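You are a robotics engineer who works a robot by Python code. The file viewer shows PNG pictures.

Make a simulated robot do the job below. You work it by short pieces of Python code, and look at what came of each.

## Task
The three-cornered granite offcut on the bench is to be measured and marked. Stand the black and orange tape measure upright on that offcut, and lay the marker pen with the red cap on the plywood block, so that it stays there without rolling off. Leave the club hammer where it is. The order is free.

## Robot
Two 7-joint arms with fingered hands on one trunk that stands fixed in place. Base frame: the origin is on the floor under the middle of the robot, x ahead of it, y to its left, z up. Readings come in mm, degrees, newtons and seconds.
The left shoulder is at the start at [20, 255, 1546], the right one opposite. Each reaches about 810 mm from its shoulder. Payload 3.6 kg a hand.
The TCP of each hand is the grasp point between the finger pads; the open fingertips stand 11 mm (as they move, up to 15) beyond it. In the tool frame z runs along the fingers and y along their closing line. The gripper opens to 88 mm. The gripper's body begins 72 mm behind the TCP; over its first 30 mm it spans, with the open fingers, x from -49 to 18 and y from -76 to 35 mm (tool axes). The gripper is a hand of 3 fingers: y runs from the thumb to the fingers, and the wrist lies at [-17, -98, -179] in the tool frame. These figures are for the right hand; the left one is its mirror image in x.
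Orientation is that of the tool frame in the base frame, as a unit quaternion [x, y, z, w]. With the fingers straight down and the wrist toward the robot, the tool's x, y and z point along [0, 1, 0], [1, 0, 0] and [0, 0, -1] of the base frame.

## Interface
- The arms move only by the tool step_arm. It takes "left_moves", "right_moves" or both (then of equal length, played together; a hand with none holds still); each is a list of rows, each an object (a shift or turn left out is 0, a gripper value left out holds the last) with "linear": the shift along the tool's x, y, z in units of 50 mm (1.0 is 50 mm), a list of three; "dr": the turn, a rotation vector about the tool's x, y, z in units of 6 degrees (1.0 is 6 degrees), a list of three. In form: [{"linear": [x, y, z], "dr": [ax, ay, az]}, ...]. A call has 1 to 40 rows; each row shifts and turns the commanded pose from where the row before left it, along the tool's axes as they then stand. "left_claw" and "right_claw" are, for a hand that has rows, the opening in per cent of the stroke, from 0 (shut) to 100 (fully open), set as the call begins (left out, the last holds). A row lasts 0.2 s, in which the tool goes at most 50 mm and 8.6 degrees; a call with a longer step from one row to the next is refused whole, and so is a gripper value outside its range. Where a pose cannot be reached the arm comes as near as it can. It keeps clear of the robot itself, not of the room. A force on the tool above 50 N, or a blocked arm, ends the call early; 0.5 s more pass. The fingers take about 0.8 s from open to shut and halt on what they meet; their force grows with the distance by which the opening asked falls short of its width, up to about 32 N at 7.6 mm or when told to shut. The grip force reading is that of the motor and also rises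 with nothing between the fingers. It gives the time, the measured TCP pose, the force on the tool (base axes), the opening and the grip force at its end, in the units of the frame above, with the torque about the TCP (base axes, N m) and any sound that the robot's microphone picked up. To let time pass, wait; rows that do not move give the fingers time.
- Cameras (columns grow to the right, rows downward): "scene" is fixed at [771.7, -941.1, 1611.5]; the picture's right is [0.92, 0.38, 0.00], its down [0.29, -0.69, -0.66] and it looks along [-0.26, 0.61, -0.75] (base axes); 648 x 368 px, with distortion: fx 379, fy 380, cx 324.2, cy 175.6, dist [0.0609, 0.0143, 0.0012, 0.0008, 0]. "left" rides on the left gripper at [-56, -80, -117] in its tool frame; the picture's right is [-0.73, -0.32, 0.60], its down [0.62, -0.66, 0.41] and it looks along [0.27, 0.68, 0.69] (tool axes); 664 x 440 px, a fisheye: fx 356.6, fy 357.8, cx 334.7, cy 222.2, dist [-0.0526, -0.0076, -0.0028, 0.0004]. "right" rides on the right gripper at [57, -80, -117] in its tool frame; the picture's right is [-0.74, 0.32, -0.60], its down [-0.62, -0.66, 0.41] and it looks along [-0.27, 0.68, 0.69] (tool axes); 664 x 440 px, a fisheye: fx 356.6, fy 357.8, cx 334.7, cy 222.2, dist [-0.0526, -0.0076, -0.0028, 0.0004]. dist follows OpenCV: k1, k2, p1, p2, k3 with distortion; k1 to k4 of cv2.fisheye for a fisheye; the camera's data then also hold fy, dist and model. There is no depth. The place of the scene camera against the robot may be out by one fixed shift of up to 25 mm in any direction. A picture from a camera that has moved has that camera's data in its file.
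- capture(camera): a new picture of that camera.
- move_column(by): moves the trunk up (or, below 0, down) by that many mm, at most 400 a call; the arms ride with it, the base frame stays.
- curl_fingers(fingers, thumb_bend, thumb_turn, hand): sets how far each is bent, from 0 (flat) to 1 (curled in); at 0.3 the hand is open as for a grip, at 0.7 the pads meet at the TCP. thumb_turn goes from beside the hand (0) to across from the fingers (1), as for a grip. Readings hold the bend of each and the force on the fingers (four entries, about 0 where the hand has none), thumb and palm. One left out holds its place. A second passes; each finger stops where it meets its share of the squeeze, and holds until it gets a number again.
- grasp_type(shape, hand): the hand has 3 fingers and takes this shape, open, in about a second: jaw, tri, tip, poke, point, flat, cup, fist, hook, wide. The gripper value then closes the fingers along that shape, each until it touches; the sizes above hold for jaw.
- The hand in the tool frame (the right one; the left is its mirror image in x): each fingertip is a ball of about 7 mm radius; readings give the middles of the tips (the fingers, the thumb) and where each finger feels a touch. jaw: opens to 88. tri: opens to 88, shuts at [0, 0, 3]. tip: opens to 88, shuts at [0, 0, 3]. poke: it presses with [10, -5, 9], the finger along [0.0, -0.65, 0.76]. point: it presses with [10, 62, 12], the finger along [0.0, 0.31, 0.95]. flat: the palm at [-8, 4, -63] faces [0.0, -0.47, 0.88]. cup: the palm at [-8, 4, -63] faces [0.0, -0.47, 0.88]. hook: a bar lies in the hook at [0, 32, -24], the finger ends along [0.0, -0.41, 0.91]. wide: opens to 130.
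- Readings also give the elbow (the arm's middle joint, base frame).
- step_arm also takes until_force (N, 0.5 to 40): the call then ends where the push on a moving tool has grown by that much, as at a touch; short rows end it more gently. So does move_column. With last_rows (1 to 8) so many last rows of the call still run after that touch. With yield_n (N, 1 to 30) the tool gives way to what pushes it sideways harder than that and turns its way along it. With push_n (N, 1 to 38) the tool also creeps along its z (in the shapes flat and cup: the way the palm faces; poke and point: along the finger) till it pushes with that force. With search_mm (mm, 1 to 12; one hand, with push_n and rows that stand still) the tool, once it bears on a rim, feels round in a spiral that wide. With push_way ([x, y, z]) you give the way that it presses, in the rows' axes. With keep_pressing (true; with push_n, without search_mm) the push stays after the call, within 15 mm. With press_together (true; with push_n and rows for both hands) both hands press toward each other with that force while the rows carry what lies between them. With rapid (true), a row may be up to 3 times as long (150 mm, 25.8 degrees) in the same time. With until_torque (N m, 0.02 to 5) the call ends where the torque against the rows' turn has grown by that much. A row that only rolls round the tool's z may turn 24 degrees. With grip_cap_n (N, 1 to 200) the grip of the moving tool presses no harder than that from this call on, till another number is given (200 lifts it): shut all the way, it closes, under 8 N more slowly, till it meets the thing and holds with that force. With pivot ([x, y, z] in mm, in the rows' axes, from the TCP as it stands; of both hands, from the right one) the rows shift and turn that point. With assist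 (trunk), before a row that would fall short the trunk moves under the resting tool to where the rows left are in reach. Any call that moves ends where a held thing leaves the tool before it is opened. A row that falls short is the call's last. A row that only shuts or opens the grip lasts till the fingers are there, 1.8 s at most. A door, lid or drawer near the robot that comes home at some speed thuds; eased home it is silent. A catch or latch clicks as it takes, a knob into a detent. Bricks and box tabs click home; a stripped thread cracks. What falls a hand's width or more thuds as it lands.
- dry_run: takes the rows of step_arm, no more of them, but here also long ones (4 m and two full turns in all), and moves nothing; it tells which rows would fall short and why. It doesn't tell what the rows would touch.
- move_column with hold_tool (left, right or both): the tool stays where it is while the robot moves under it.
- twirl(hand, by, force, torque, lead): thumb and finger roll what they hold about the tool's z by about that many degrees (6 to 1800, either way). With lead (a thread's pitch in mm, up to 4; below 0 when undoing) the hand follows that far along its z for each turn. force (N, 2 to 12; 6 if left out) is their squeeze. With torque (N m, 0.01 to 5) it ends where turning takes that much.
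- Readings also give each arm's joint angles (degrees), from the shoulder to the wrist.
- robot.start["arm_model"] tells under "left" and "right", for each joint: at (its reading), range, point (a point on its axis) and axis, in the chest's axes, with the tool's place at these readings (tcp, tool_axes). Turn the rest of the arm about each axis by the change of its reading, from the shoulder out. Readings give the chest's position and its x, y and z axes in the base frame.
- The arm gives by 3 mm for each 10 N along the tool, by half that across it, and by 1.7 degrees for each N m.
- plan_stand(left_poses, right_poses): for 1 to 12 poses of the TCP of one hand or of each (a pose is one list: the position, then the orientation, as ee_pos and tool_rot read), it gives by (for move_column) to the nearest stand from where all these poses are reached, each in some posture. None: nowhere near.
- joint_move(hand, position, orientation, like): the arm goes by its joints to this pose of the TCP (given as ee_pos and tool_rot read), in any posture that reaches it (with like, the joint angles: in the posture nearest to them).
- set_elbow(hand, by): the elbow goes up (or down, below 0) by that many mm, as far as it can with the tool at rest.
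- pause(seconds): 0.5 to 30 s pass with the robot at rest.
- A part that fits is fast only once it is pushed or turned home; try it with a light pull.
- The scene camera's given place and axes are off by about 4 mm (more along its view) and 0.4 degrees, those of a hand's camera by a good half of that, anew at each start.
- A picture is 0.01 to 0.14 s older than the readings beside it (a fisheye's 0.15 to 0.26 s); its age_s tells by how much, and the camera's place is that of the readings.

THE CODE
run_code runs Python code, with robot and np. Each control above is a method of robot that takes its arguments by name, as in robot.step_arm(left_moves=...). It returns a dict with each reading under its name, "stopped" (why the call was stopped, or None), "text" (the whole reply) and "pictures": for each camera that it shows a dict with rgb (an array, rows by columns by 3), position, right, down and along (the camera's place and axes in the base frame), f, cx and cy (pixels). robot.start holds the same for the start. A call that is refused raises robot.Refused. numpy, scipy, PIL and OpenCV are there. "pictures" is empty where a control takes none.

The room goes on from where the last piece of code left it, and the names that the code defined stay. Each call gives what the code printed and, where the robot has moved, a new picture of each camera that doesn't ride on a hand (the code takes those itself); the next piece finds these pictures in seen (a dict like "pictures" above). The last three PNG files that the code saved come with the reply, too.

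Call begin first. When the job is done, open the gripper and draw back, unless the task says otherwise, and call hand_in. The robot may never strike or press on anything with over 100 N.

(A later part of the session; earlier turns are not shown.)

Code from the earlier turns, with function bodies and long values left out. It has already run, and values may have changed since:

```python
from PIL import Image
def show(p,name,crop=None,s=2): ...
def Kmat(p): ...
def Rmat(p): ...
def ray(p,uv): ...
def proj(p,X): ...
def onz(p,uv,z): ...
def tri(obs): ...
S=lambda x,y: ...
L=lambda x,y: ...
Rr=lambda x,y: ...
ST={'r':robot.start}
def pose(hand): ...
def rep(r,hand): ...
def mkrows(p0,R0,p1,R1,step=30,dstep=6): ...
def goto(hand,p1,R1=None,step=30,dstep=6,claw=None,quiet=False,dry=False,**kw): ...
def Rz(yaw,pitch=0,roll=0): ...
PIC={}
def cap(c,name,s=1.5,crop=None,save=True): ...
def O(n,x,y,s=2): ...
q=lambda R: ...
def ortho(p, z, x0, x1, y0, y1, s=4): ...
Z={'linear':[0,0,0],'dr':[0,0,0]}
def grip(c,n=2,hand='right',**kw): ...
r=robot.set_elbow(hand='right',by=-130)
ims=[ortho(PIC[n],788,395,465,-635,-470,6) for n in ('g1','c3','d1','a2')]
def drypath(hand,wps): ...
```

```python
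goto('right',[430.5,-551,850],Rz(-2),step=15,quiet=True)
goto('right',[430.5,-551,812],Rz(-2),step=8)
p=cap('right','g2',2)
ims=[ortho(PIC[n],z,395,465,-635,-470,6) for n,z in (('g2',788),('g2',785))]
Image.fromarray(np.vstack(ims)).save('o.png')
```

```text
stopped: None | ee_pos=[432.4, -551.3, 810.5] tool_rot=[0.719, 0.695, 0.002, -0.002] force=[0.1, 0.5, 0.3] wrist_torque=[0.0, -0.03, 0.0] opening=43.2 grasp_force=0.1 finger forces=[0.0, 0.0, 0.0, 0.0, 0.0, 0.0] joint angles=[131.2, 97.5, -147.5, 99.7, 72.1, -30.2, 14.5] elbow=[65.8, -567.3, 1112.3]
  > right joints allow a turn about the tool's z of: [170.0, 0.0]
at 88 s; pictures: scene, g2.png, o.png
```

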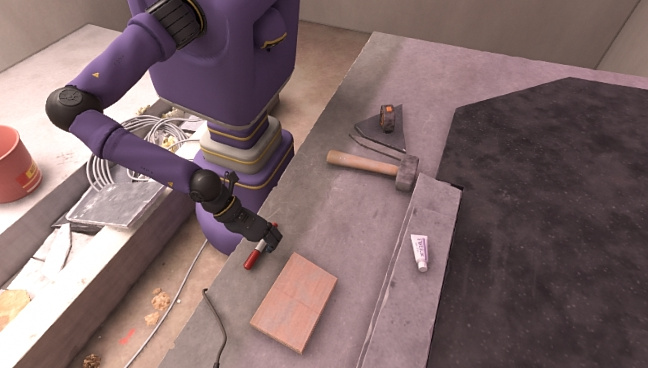

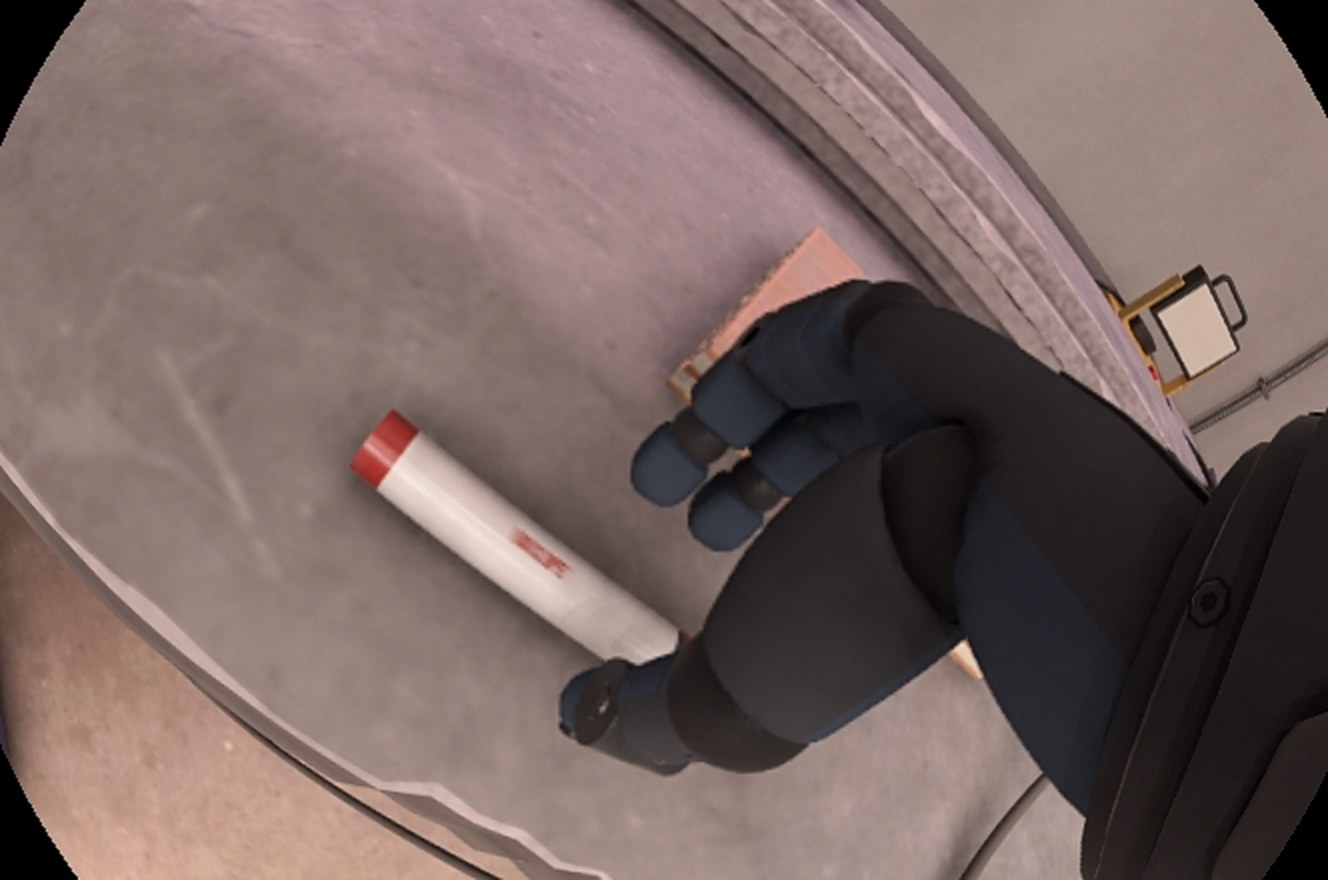

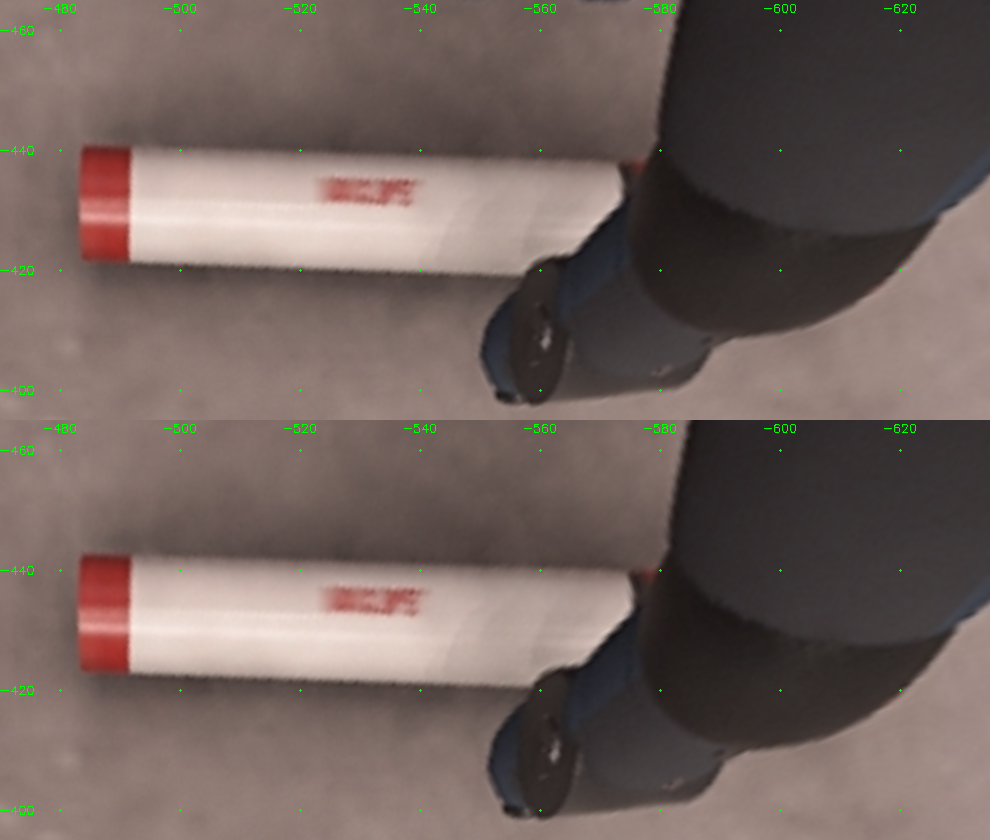

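```python
goto('right',[430,-551,782],Rz(-2),step=1.5,until_force=3)
print(ST['r'].get('right_touch'),ST['r']['right_fingertips'])
```

```text
stopped: stopped in row 16 (right hand): the force on the tool changed by as much as was asked; the commanded pose now lies on the row's line, as far along as the tool got | ee_pos=[428.5, -552.6, 791.7] tool_rot=[0.719, 0.695, -0.002, -0.001] force=[0.0, 0.5, 2.2] wrist_torque=[0.01, 0.01, -0.02] opening=43.4 grasp_force=0.0 finger forces=[0.8, 0.7, 0.0, 0.1, 0.5, 0.0] joint angles=[117.0, 93.6, -139.8, 98.4, 70.1, -23.6, 19.6] elbow=[79.5, -568.3, 1120.7]
  > right joints allow a turn about the tool's z of: [0.0, 0.0]
  > stopped in row 16 (right hand): the force on the tool changed by as much as was asked; the commanded pose now lies on the row's line, as far along as the tool got
[[9.9, 31.7, 11.8], [-10.1, 30.9, 12.0], [3.5, -35.1, 12.1]] [[9.8, 28.9, 3.2], [-10.4, 28.9, 3.2], [-0.2, -30.5, 3.1]]
at 92 s; pictures: scene
```

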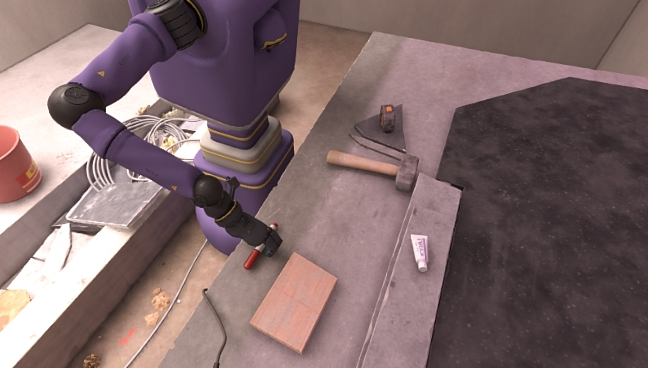

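```python
goto('right',[429.8,-552,792.7],Rz(-2),step=2)
grip(30,2)
grip(0,6,grip_cap_n=10)
p=cap('right','g3',2)
```

```text
stopped: None | ee_pos=[429.8, -551.8, 792.2] tool_rot=[0.719, 0.695, -0.003, -0.002] force=[-0.6, -0.2, -0.6] wrist_torque=[-0.02, -0.01, 0.0] opening=44.1 grasp_force=0.0 finger forces=[0.1, 0.0, 0.1, 0.0, 0.1, 0.0] joint angles=[117.0, 93.5, -139.7, 98.4, 70.2, -23.8, 19.7] elbow=[77.6, -570.2, 1121.9]
  > right joints allow a turn about the tool's z of: [0.0, 0.0]
stopped: None | ee_pos=[429.7, -551.8, 792.4] tool_rot=[0.719, 0.695, -0.003, -0.002] force=[0.1, 0.4, 0.6] wrist_torque=[-0.03, 0.02, 0.0] opening=23.8 grasp_force=0.0 finger forces=[0.1, 0.0, 0.0, 0.1, 0.0, 0.1] joint angles=[117.0, 93.5, -139.7, 98.4, 70.2, -23.8, 19.7] elbow=[77.6, -570.2, 1121.9]
  > right joints allow a turn about the tool's z of: [0.0, 0.0]
  tips [[10.1, 17.9, 3.2], [-9.6, 18.8, 2.6], [-0.5, -16.8, 2.5]] {}
stopped: None | ee_pos=[429.7, -551.8, 792.3] tool_rot=[0.719, 0.695, -0.003, -0.002] force=[-0.2, -0.3, -0.6] wrist_torque=[-0.01, -0.01, -0.01] opening=13.1 grasp_force=10.0 finger forces=[4.4, 4.3, 0.0, 0.0, 8.6, 0.0] joint angles=[117.0, 93.5, -139.7, 98.4, 70.1, -23.8, 19.7] elbow=[77.6, -570.2, 1121.9]
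  > right joints allow a turn about the tool's z of: [0.0, 0.0]
  tips [[10.3, 13.2, 2.4], [-9.7, 13.2, 2.9], [0.1, -13.4, 1.9]] {'right_touch': [[9.7, 8.7, 3.0], [-9.7, 8.0, 2.2], [0.1, -8.8, 2.7]]}
at 96 s; pictures: scene, g3.png
```

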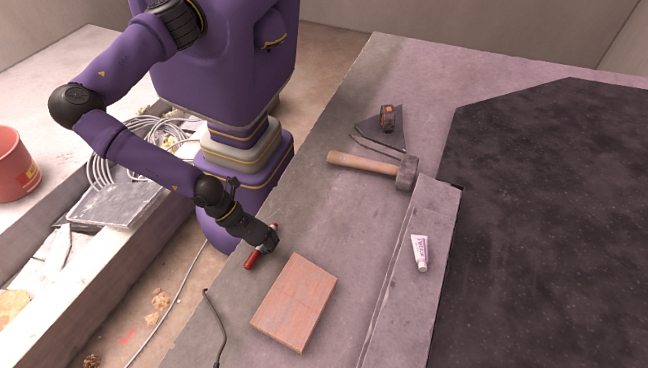

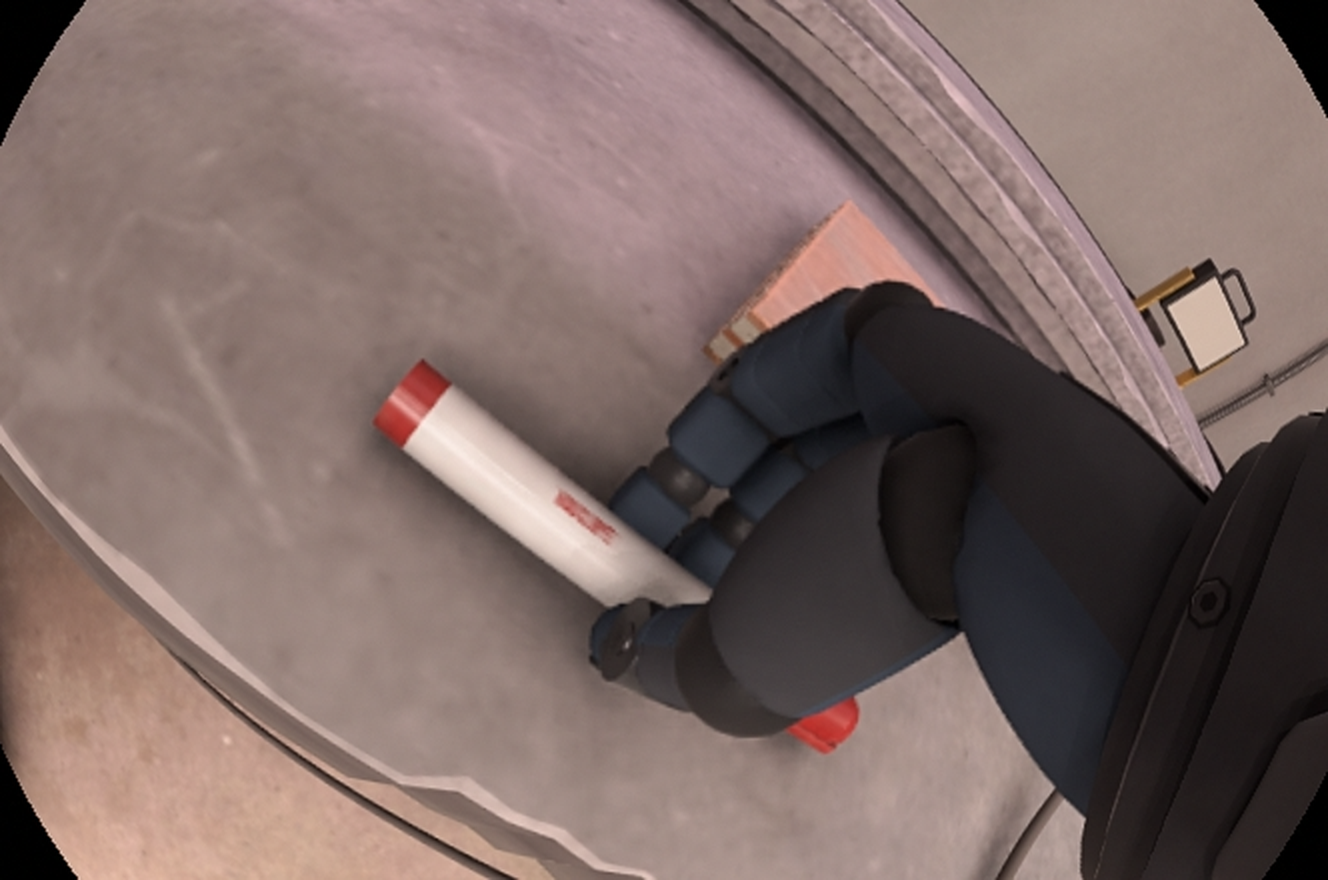

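```python
goto('right',[430,-552,812],Rz(-2),step=4)
goto('right',[440,-556,855],Rz(-2),step=12)
print(ST['r'].get('right_touch'))
p=cap('right','g4',2)
```

```text
stopped: None | ee_pos=[430.6, -551.8, 811.7] tool_rot=[0.722, 0.692, 0.002, 0.0] force=[-0.1, -0.4, -0.9] wrist_torque=[-0.04, 0.0, 0.0] opening=13.1 grasp_force=9.8 finger forces=[4.5, 4.3, 0.1, 0.0, 8.7, 0.1] joint angles=[117.2, 95.3, -136.7, 99.9, 70.6, -26.9, 18.7] elbow=[71.6, -566.1, 1123.5]
  > right joints allow a turn about the tool's z of: [0.0, 0.0]
stopped: None | ee_pos=[440.4, -555.7, 854.3] tool_rot=[0.719, 0.695, 0.001, 0.004] force=[0.1, 0.2, 0.3] wrist_torque=[0.0, -0.01, 0.0] opening=13.1 grasp_force=9.9 finger forces=[4.3, 4.3, 0.0, 0.0, 8.7, 0.0] joint angles=[117.2, 96.7, -128.5, 101.0, 75.2, -34.7, 13.3] elbow=[65.9, -568.0, 1126.2]
  > right joints allow a turn about the tool's z of: [170.0, -160.0]
[[9.9, 8.3, 3.1], [-9.8, 8.1, 2.9], [0.9, -9.0, 1.8]]
at 99 s; pictures: scene, g4.png
```

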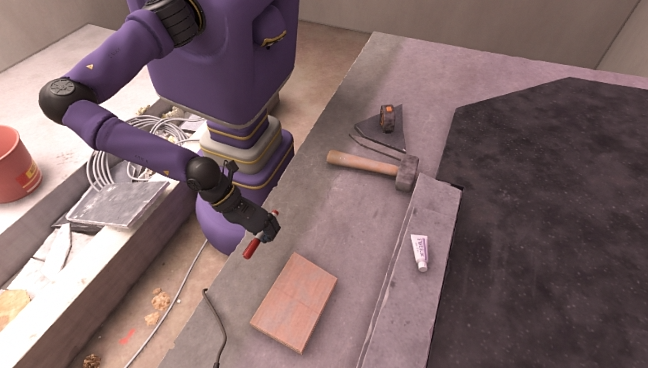

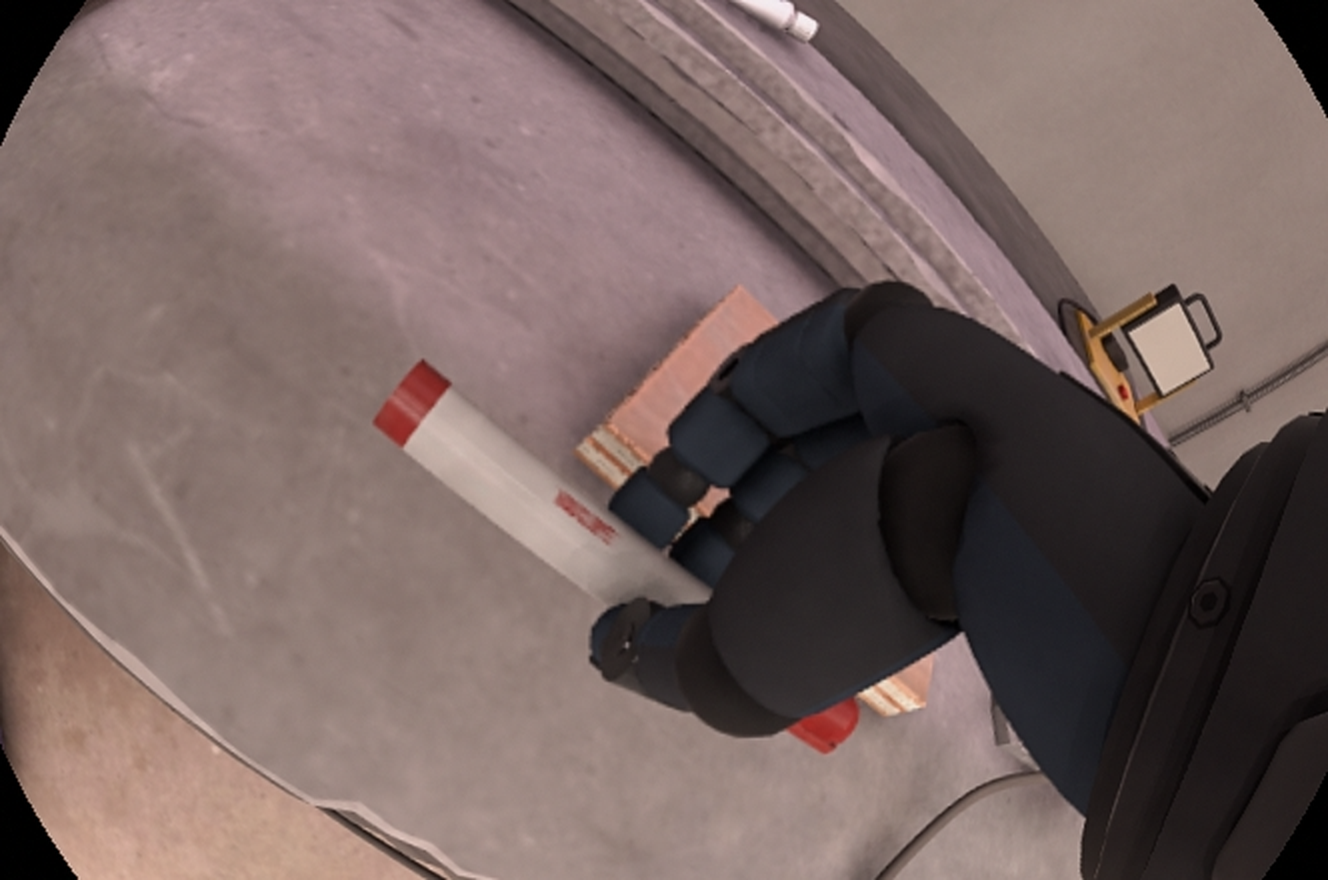

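```python
goto('right',[572,-646,855],Rz(-4),step=15)
goto('right',[572,-646,826],Rz(-4),step=8)
p=cap('right','h1',2)
show(robot.capture(camera='scene')['pictures']['scene'],'s.png',(220,220,360,360),6)
```

```text
stopped: None | ee_pos=[571.5, -644.8, 855.8] tool_rot=[0.73, 0.683, 0.001, -0.003] force=[-0.2, -0.6, -1.1] wrist_torque=[0.02, 0.03, -0.02] opening=13.1 grasp_force=10.4 finger forces=[4.4, 4.2, 0.0, 0.1, 8.7, 0.0] joint angles=[96.8, 66.0, -115.0, 47.2, 126.6, -36.5, -29.4] elbow=[230.1, -529.4, 1124.6]
  > right joints allow a turn about the tool's z of: [10.0, -10.0]
stopped: None | ee_pos=[572.2, -647.7, 825.7] tool_rot=[0.73, 0.683, -0.001, 0.0] force=[0.7, 0.0, -0.6] wrist_torque=[0.02, -0.01, 0.01] opening=13.1 grasp_force=9.9 finger forces=[4.5, 4.3, 0.0, 0.1, 8.7, 0.1] joint angles=[89.5, 63.5, -111.1, 42.5, 130.9, -34.5, -34.5] elbow=[237.2, -521.2, 1108.6]
  > right joints allow a turn about the tool's z of: [0.0, -10.0]
at 103 s; pictures: scene, h1.png, s.png
```

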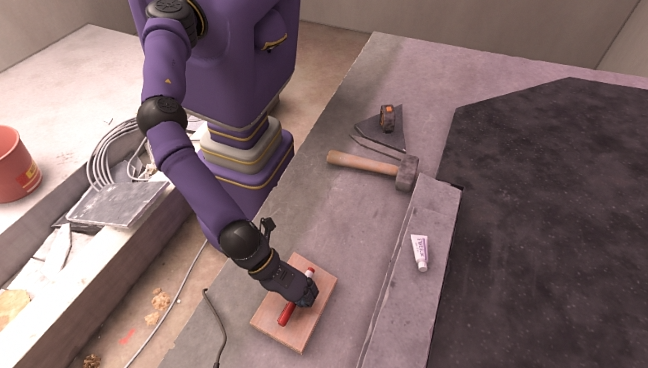

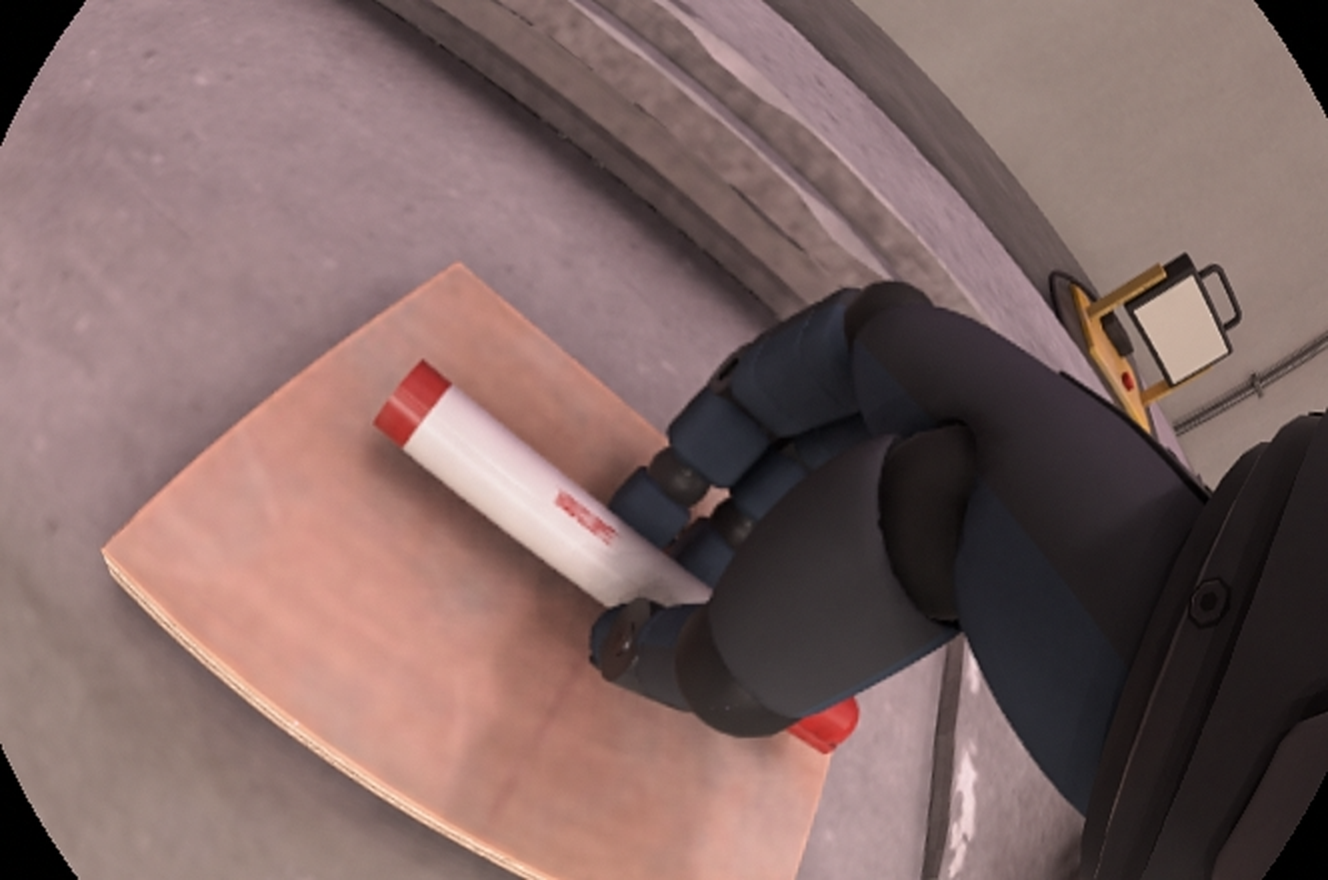

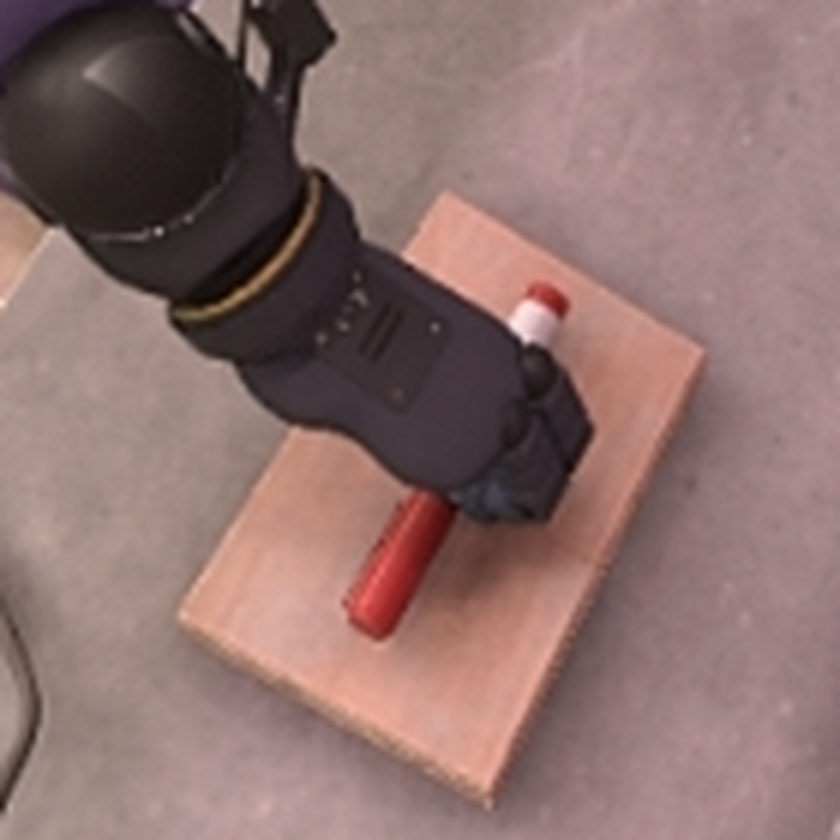

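```python
goto('right',[572.2,-647.5,804],Rz(-4),step=0.8,until_force=2.5)
r=robot.pause(seconds=1); ST['r']=r; rep(r,'right'); print(r.get('right_touch'))
p=cap('right','h2',2)
```

```text
stopped: stopped in row 15 (right hand): the force on the tool changed by as much as was asked; the commanded pose now lies on the row's line, as far along as the tool got | ee_pos=[572.4, -646.4, 816.3] tool_rot=[0.733, 0.68, -0.002, 0.001] force=[-1.0, -0.6, 0.1] wrist_torque=[0.06, 0.03, -0.01] opening=13.4 grasp_force=9.8 finger forces=[5.5, 3.9, 0.1, 0.0, 9.4, 0.0] joint angles=[87.7, 62.9, -110.2, 41.8, 131.3, -33.6, -34.5] elbow=[236.0, -520.1, 1098.7]
  > right joints allow a turn about the tool's z of: [0.0, -10.0]
  > stopped in row 15 (right hand): the force on the tool changed by as much as was asked; the commanded pose now lies on the row's line, as far along as the tool got
stopped: None | ee_pos=[572.4, -646.5, 816.4] tool_rot=[0.733, 0.68, -0.001, 0.0] force=[-0.2, -0.1, -0.5] wrist_torque=[0.02, 0.0, -0.01] opening=13.4 grasp_force=10.0 finger forces=[5.5, 3.9, 0.1, 0.0, 9.5, 0.1] joint angles=[87.7, 62.9, -110.2, 41.8, 131.3, -33.6, -34.5] elbow=[236.0, -520.1, 1098.7]
[[9.9, 8.3, 2.3], [-9.1, 7.5, 2.8], [0.5, -9.0, 3.4]]
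at 108 s; pictures: scene, h2.png
```

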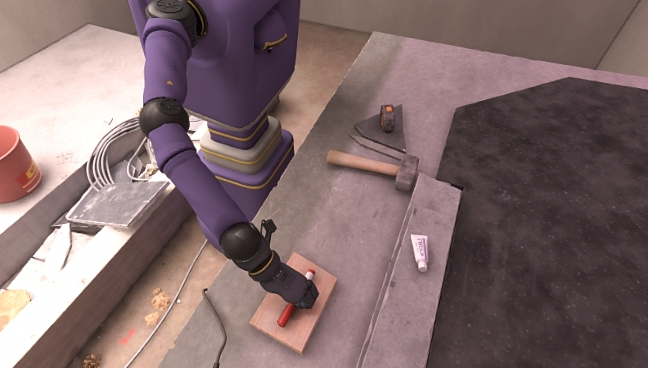

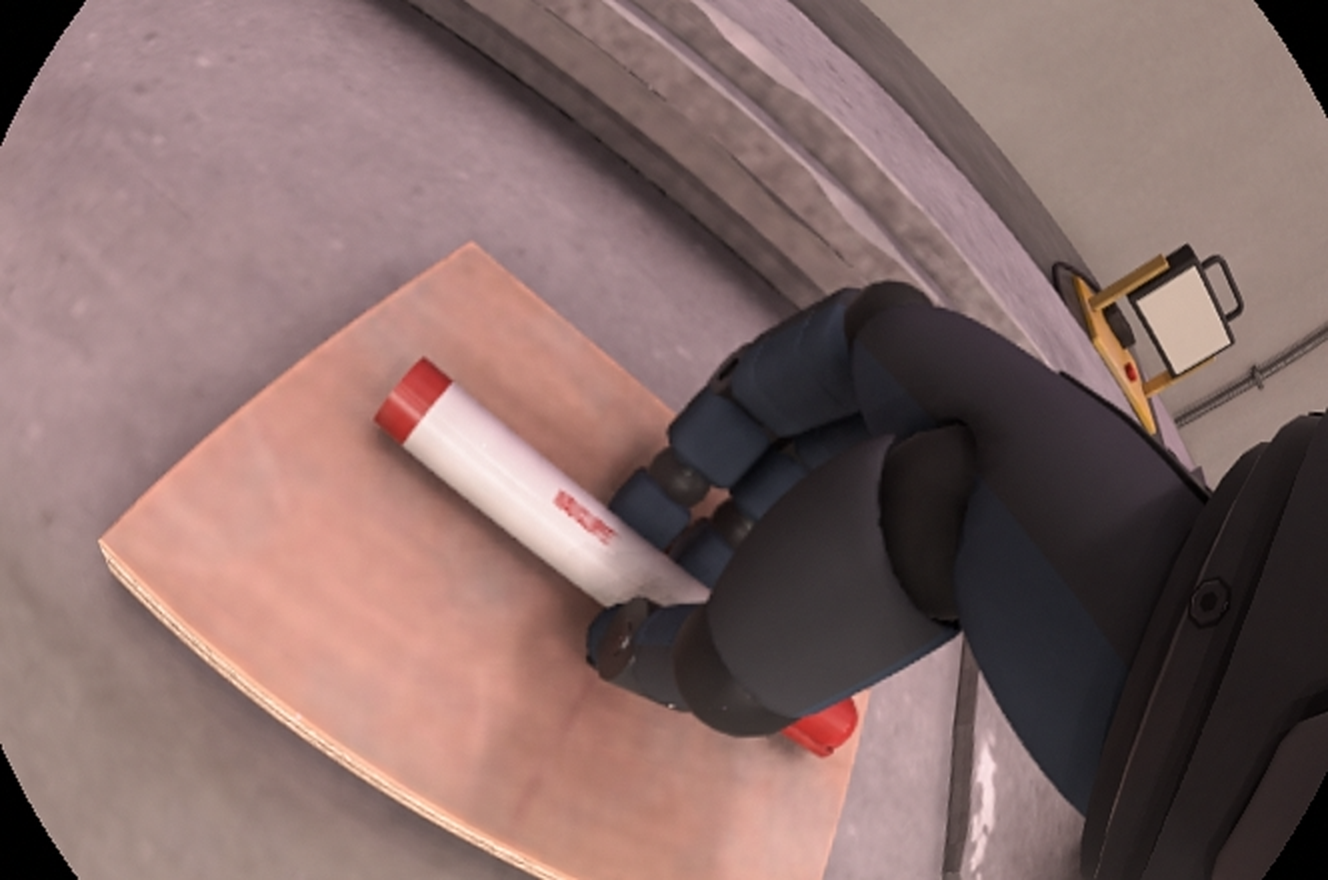

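```python
print('blk1',tri([O('h2',100,541),O('c3',301,350),O('g1',499,381),O('d1',544,417),O('g4',605,421)]))
print('blk2',tri([O('h2',471,241),O('c3',461,188),O('g1',652,255),O('d1',583,241),O('e2',804,158),O('c2',159,317)]))
r=robot.step_arm(right_moves=[{'linear':[0,0,0.5/50],'dr':[0,0,0]},Z,Z,Z,Z,Z]); ST['r']=r; rep(r,'right'); print(r.get('right_touch'))
p=cap('right','h3',3,crop=(160,150,460,400))
```

```text
blk1 (array([ 517.2, -544.6,  800. ]), [1.7, 0.7, 0.7, 1.3, 1.4])
blk2 (array([ 635.8, -569.5,  801.1]), [1.0, 1.2, 1.0, 0.4, 1.0, 1.0])
stopped: None | ee_pos=[572.5, -646.4, 816.2] tool_rot=[0.733, 0.68, -0.001, 0.0] force=[0.1, 0.4, 2.3] wrist_torque=[0.03, 0.08, -0.03] opening=13.4 grasp_force=10.0 finger forces=[5.2, 4.1, 0.0, 0.1, 10.3, 0.0] joint angles=[87.6, 62.8, -110.1, 41.6, 131.4, -33.7, -34.7] elbow=[236.0, -520.1, 1098.7]
  > right joints allow a turn about the tool's z of: [0.0, -10.0]
[[9.5, 7.3, 2.1], [-10.3, 8.3, 2.4], [1.4, -9.8, 2.6]]
at 109 s; pictures: scene, h3.png
```

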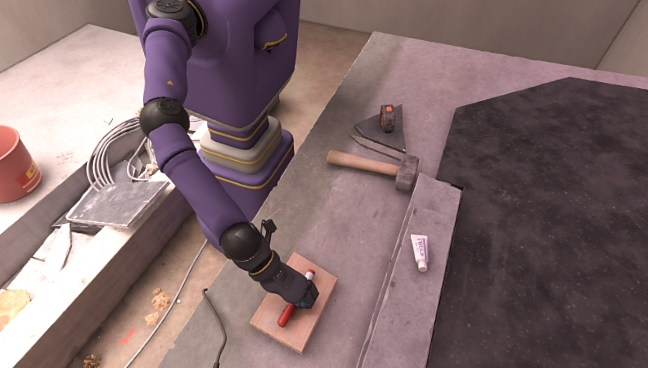

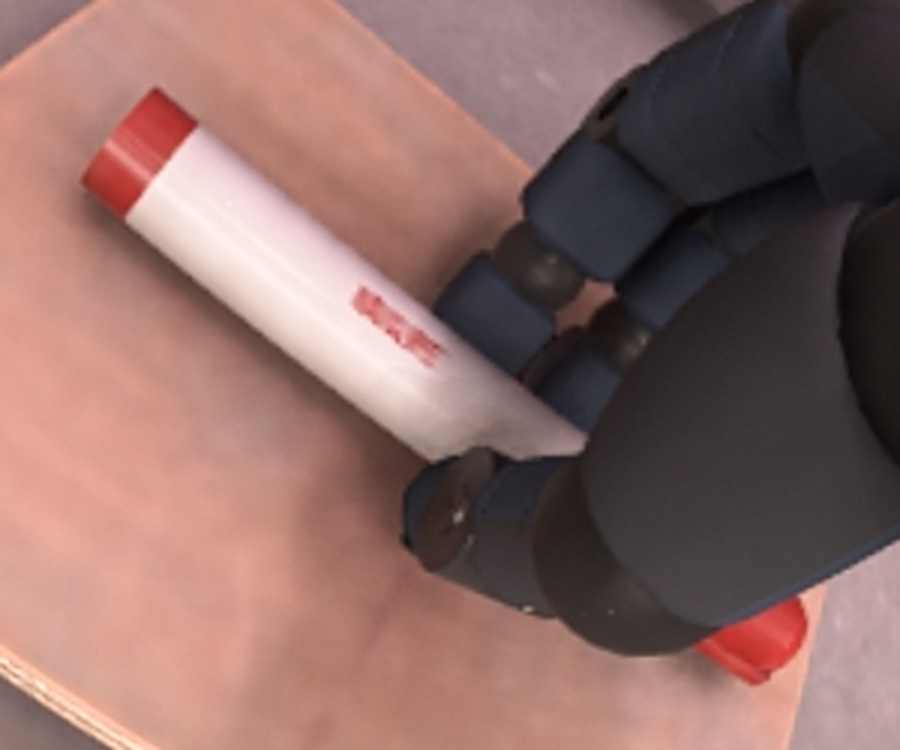

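```python
r=robot.step_arm(right_moves=[{'linear':[0,0,-0.3/50],'dr':[0,0,0]},Z,Z,Z]); ST['r']=r; rep(r,'right')
grip(17,4,grip_cap_n=3)
grip(24,4)
p=cap('right','h4',3,crop=(160,150,460,400))
grip(40,4)
r=robot.pause(seconds=2); ST['r']=r
p=cap('right','h5',3,crop=(160,150,460,400))
```

```text
stopped: None | ee_pos=[572.3, -646.6, 816.4] tool_rot=[0.733, 0.68, -0.001, 0.0] force=[-0.2, 0.4, -0.2] wrist_torque=[0.02, 0.01, -0.03] opening=13.3 grasp_force=9.3 finger forces=[4.6, 4.3, 0.1, 0.1, 9.0, 0.0] joint angles=[87.7, 62.9, -110.1, 41.8, 131.3, -33.6, -34.6] elbow=[236.0, -520.1, 1098.7]
  > right joints allow a turn about the tool's z of: [0.0, -10.0]
stopped: None | ee_pos=[572.3, -646.7, 816.6] tool_rot=[0.733, 0.68, -0.001, 0.0] force=[-0.2, 0.6, 0.5] wrist_torque=[0.01, 0.0, 0.02] opening=15.1 grasp_force=0.1 finger forces=[0.3, 0.4, 0.1, 0.1, 1.0, 0.0] joint angles=[87.7, 62.9, -110.1, 41.8, 131.3, -33.6, -34.5] elbow=[236.0, -520.1, 1098.7]
  > right joints allow a turn about the tool's z of: [0.0, -10.0]
  tips [[9.5, 14.0, 2.6], [-10.1, 14.1, 3.3], [-0.5, -16.5, 2.4]] {'right_touch': [[9.8, 6.8, 3.2], [-9.4, 7.8, 3.3], [0.3, -10.9, 4.4]]}
stopped: None | ee_pos=[572.4, -646.6, 816.6] tool_rot=[0.733, 0.68, -0.001, 0.0] force=[0.2, 0.1, 0.3] wrist_torque=[0.01, 0.02, 0.01] opening=20.2 grasp_force=0.0 finger forces=[0.0, 0.1, 0.1, 0.0, 0.4, 0.1] joint angles=[87.7, 62.9, -110.1, 41.8, 131.3, -33.7, -34.5] elbow=[236.0, -520.1, 1098.7]
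  > right joints allow a turn about the tool's z of: [0.0, -10.0]
  tips [[10.4, 17.9, 2.8], [-10.2, 18.8, 2.7], [-0.1, -18.6, 3.1]] {'right_touch': [None, None, [3.6, -21.5, 11.8]]}
stopped: None | ee_pos=[572.3, -646.6, 816.4] tool_rot=[0.733, 0.68, -0.001, 0.0] force=[0.3, -1.0, -0.5] wrist_torque=[0.01, 0.02, -0.02] opening=35.1 grasp_force=0.0 finger forces=[0.0, 0.0, 0.1, 0.0, 0.0, 0.0] joint angles=[87.7, 62.9, -110.1, 41.8, 131.3, -33.6, -34.5] elbow=[236.0, -520.1, 1098.7]
  > right joints allow a turn about the tool's z of: [0.0, -10.0]
  tips [[10.0, 24.8, 3.6], [-10.1, 26.2, 2.7], [0.4, -25.7, 1.9]] {}
at 116 s; pictures: scene, h4.png, h5.png
```

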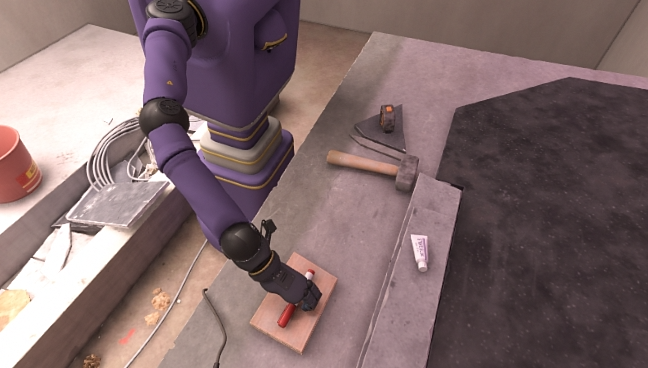

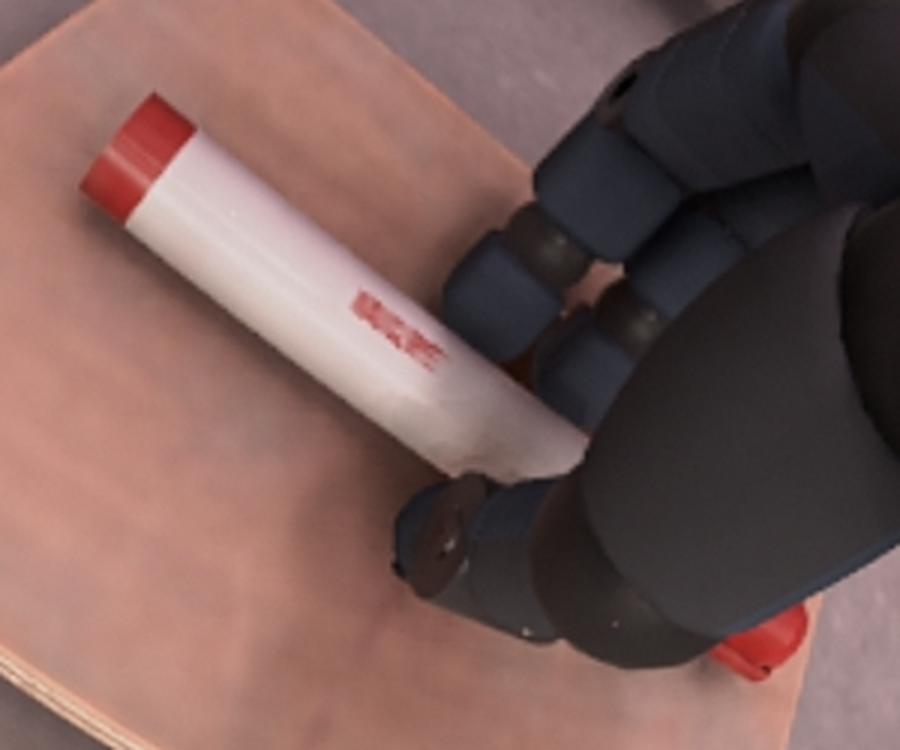

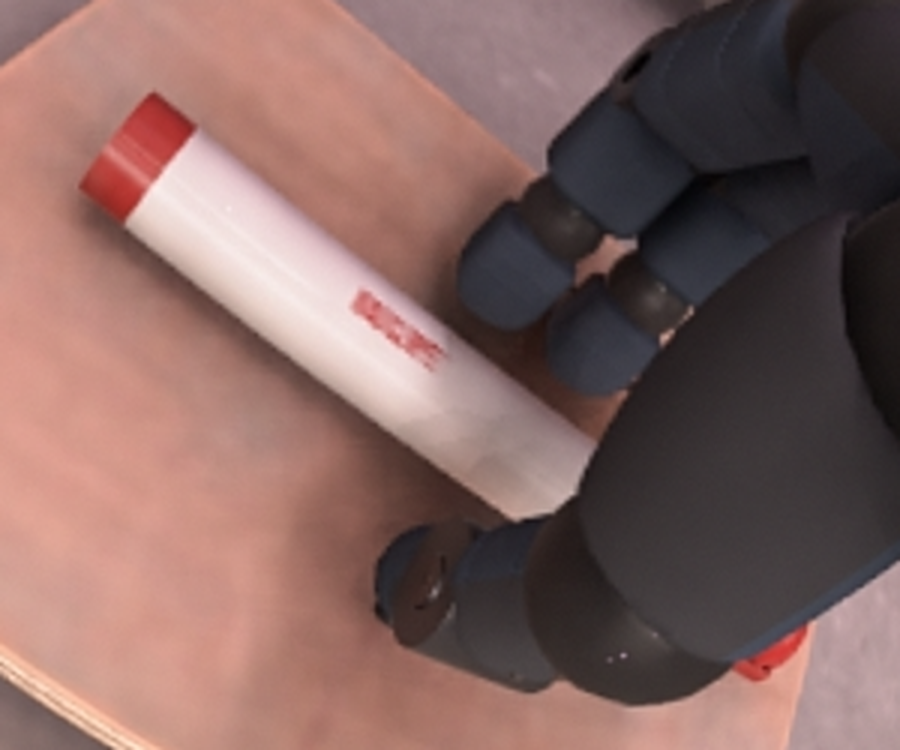

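```python
goto('right',[572.3,-646.6,845],Rz(-4),step=5,quiet=True)
goto('right',[560,-650,920],Rz(-6),step=15,quiet=True,claw=100,grip_cap_n=200)
goto('right',[510,-700,950],Rz(-15),step=15)
p1=cap('right','i1',2)
r=robot.pause(seconds=10); ST['r']=r
p2=cap('right','i2',2,save=False)
Image.fromarray(np.hstack([ortho(p,812,480,660,-760,-530,3) for p in (p1,p2)])).save('o.png')
show(robot.capture(camera='scene')['pictures']['scene'],'s.png',(200,70,480,368),4)
```

```text
stopped: None | ee_pos=[506.8, -700.2, 947.2] tool_rot=[0.795, 0.606, 0.002, -0.001] force=[-0.4, -0.2, -1.0] wrist_torque=[-0.01, -0.01, 0.02] opening=88.1 grasp_force=0.1 finger forces=[0.1, 0.0, 0.0, 0.0, 0.0, 0.0] joint angles=[119.0, 81.0, -118.8, 60.7, 102.2, -47.5, -8.4] elbow=[150.0, -559.0, 1153.1]
  > right joints allow a turn about the tool's z of: [110.0, -30.0]
at 131 s; pictures: scene, i1.png, o.png, s.png
```

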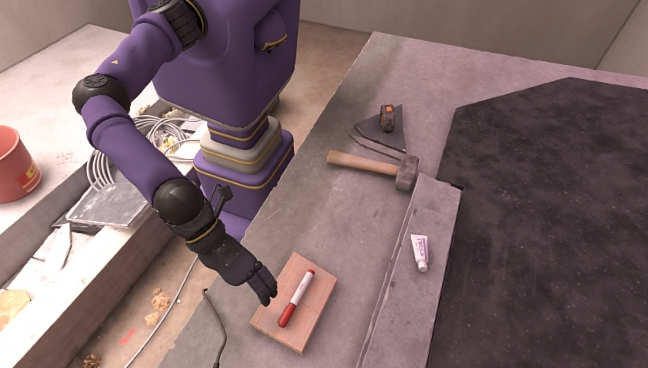

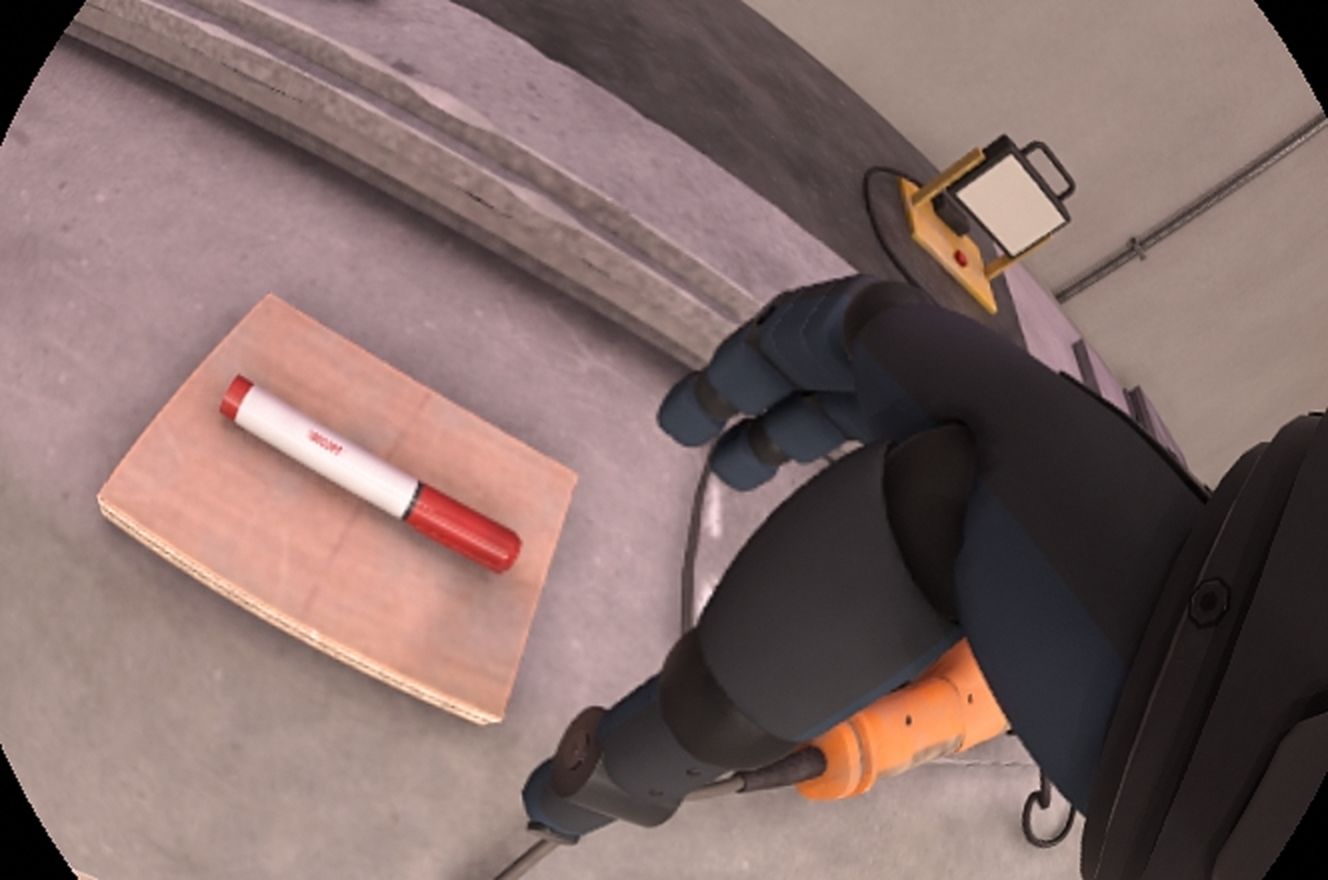

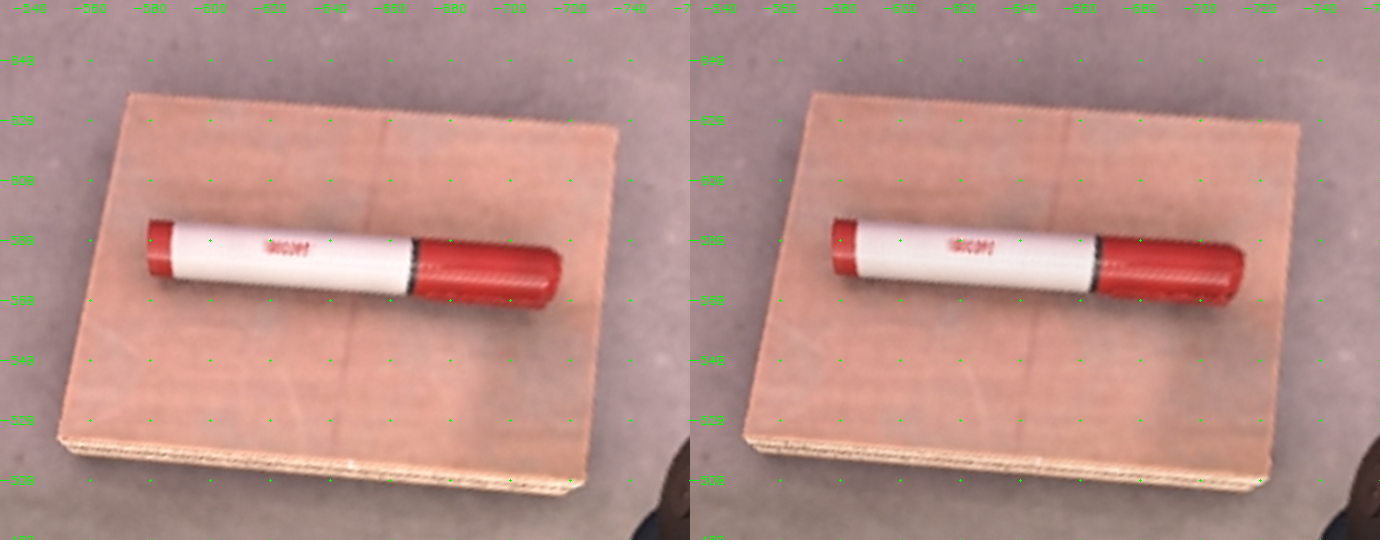

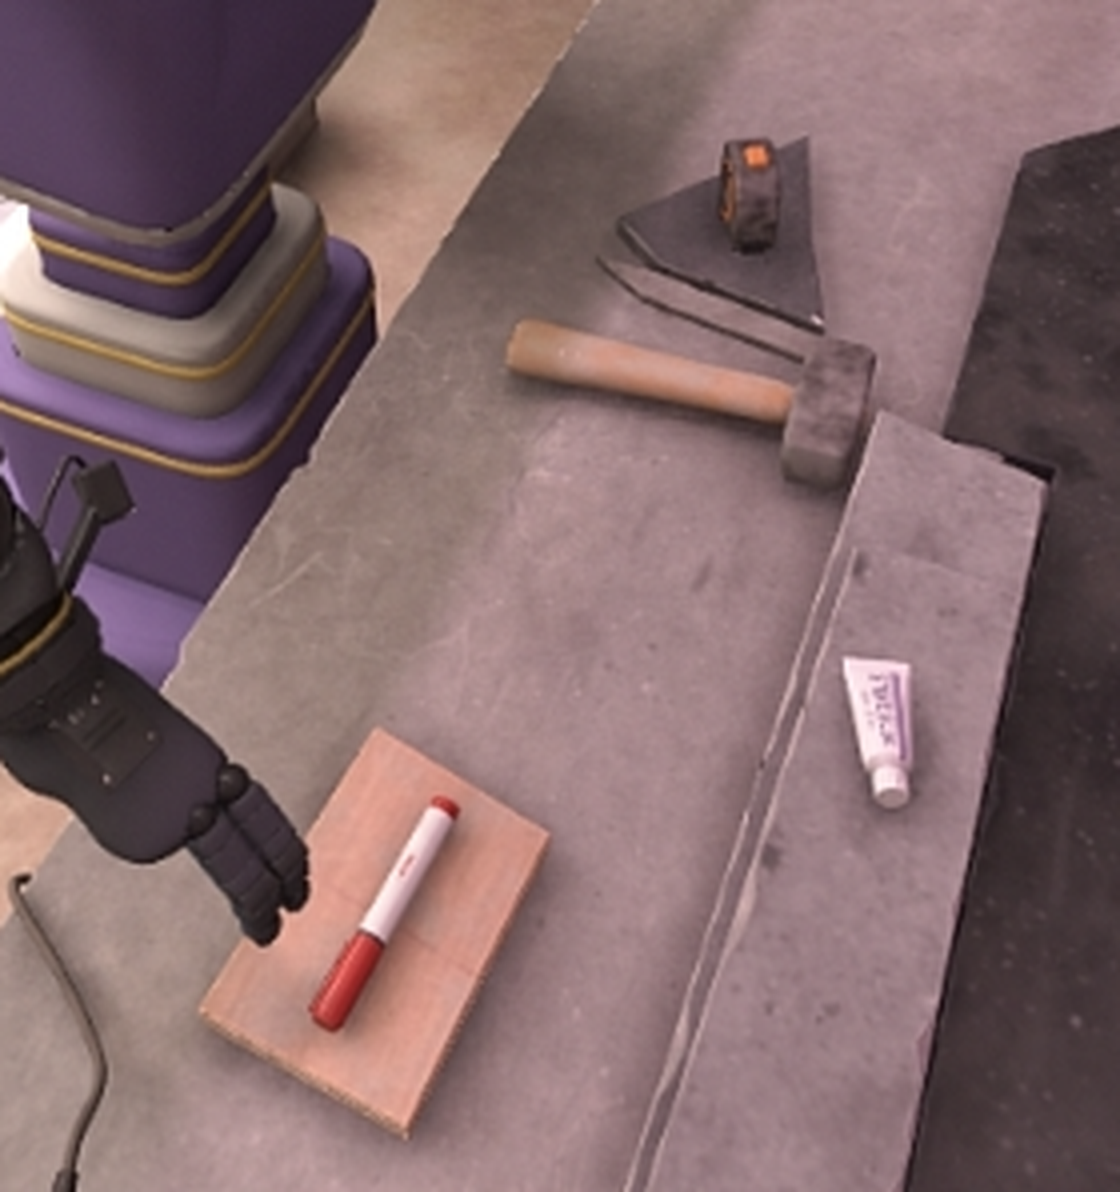

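```python
goto('right',[430,-620,1000],Rz(-15),step=20)
r=robot.pause(seconds=2); ST['r']=r
print(r['left_opening'],r['right_opening'],r['left_ee_pos'])
show(robot.capture(camera='scene')['pictures']['scene'],'s.png',(200,70,480,368),3)
```

```text
stopped: None | ee_pos=[428.8, -621.5, 1001.8] tool_rot=[0.793, 0.609, 0.002, 0.002] force=[1.0, -0.5, -0.1] wrist_torque=[0.0, -0.01, -0.04] opening=88.1 grasp_force=0.1 finger forces=[0.0, 0.0, 0.0, 0.1, 0.0, 0.1] joint angles=[128.0, 101.5, -106.3, 97.8, 78.4, -67.0, 12.2] elbow=[50.2, -566.7, 1119.7]
  > right joints allow a turn about the tool's z of: [170.0, -110.0]
87.5 88.1 [400.2, 381.2, 1049.3]
at 134 s; pictures: scene, s.png
```

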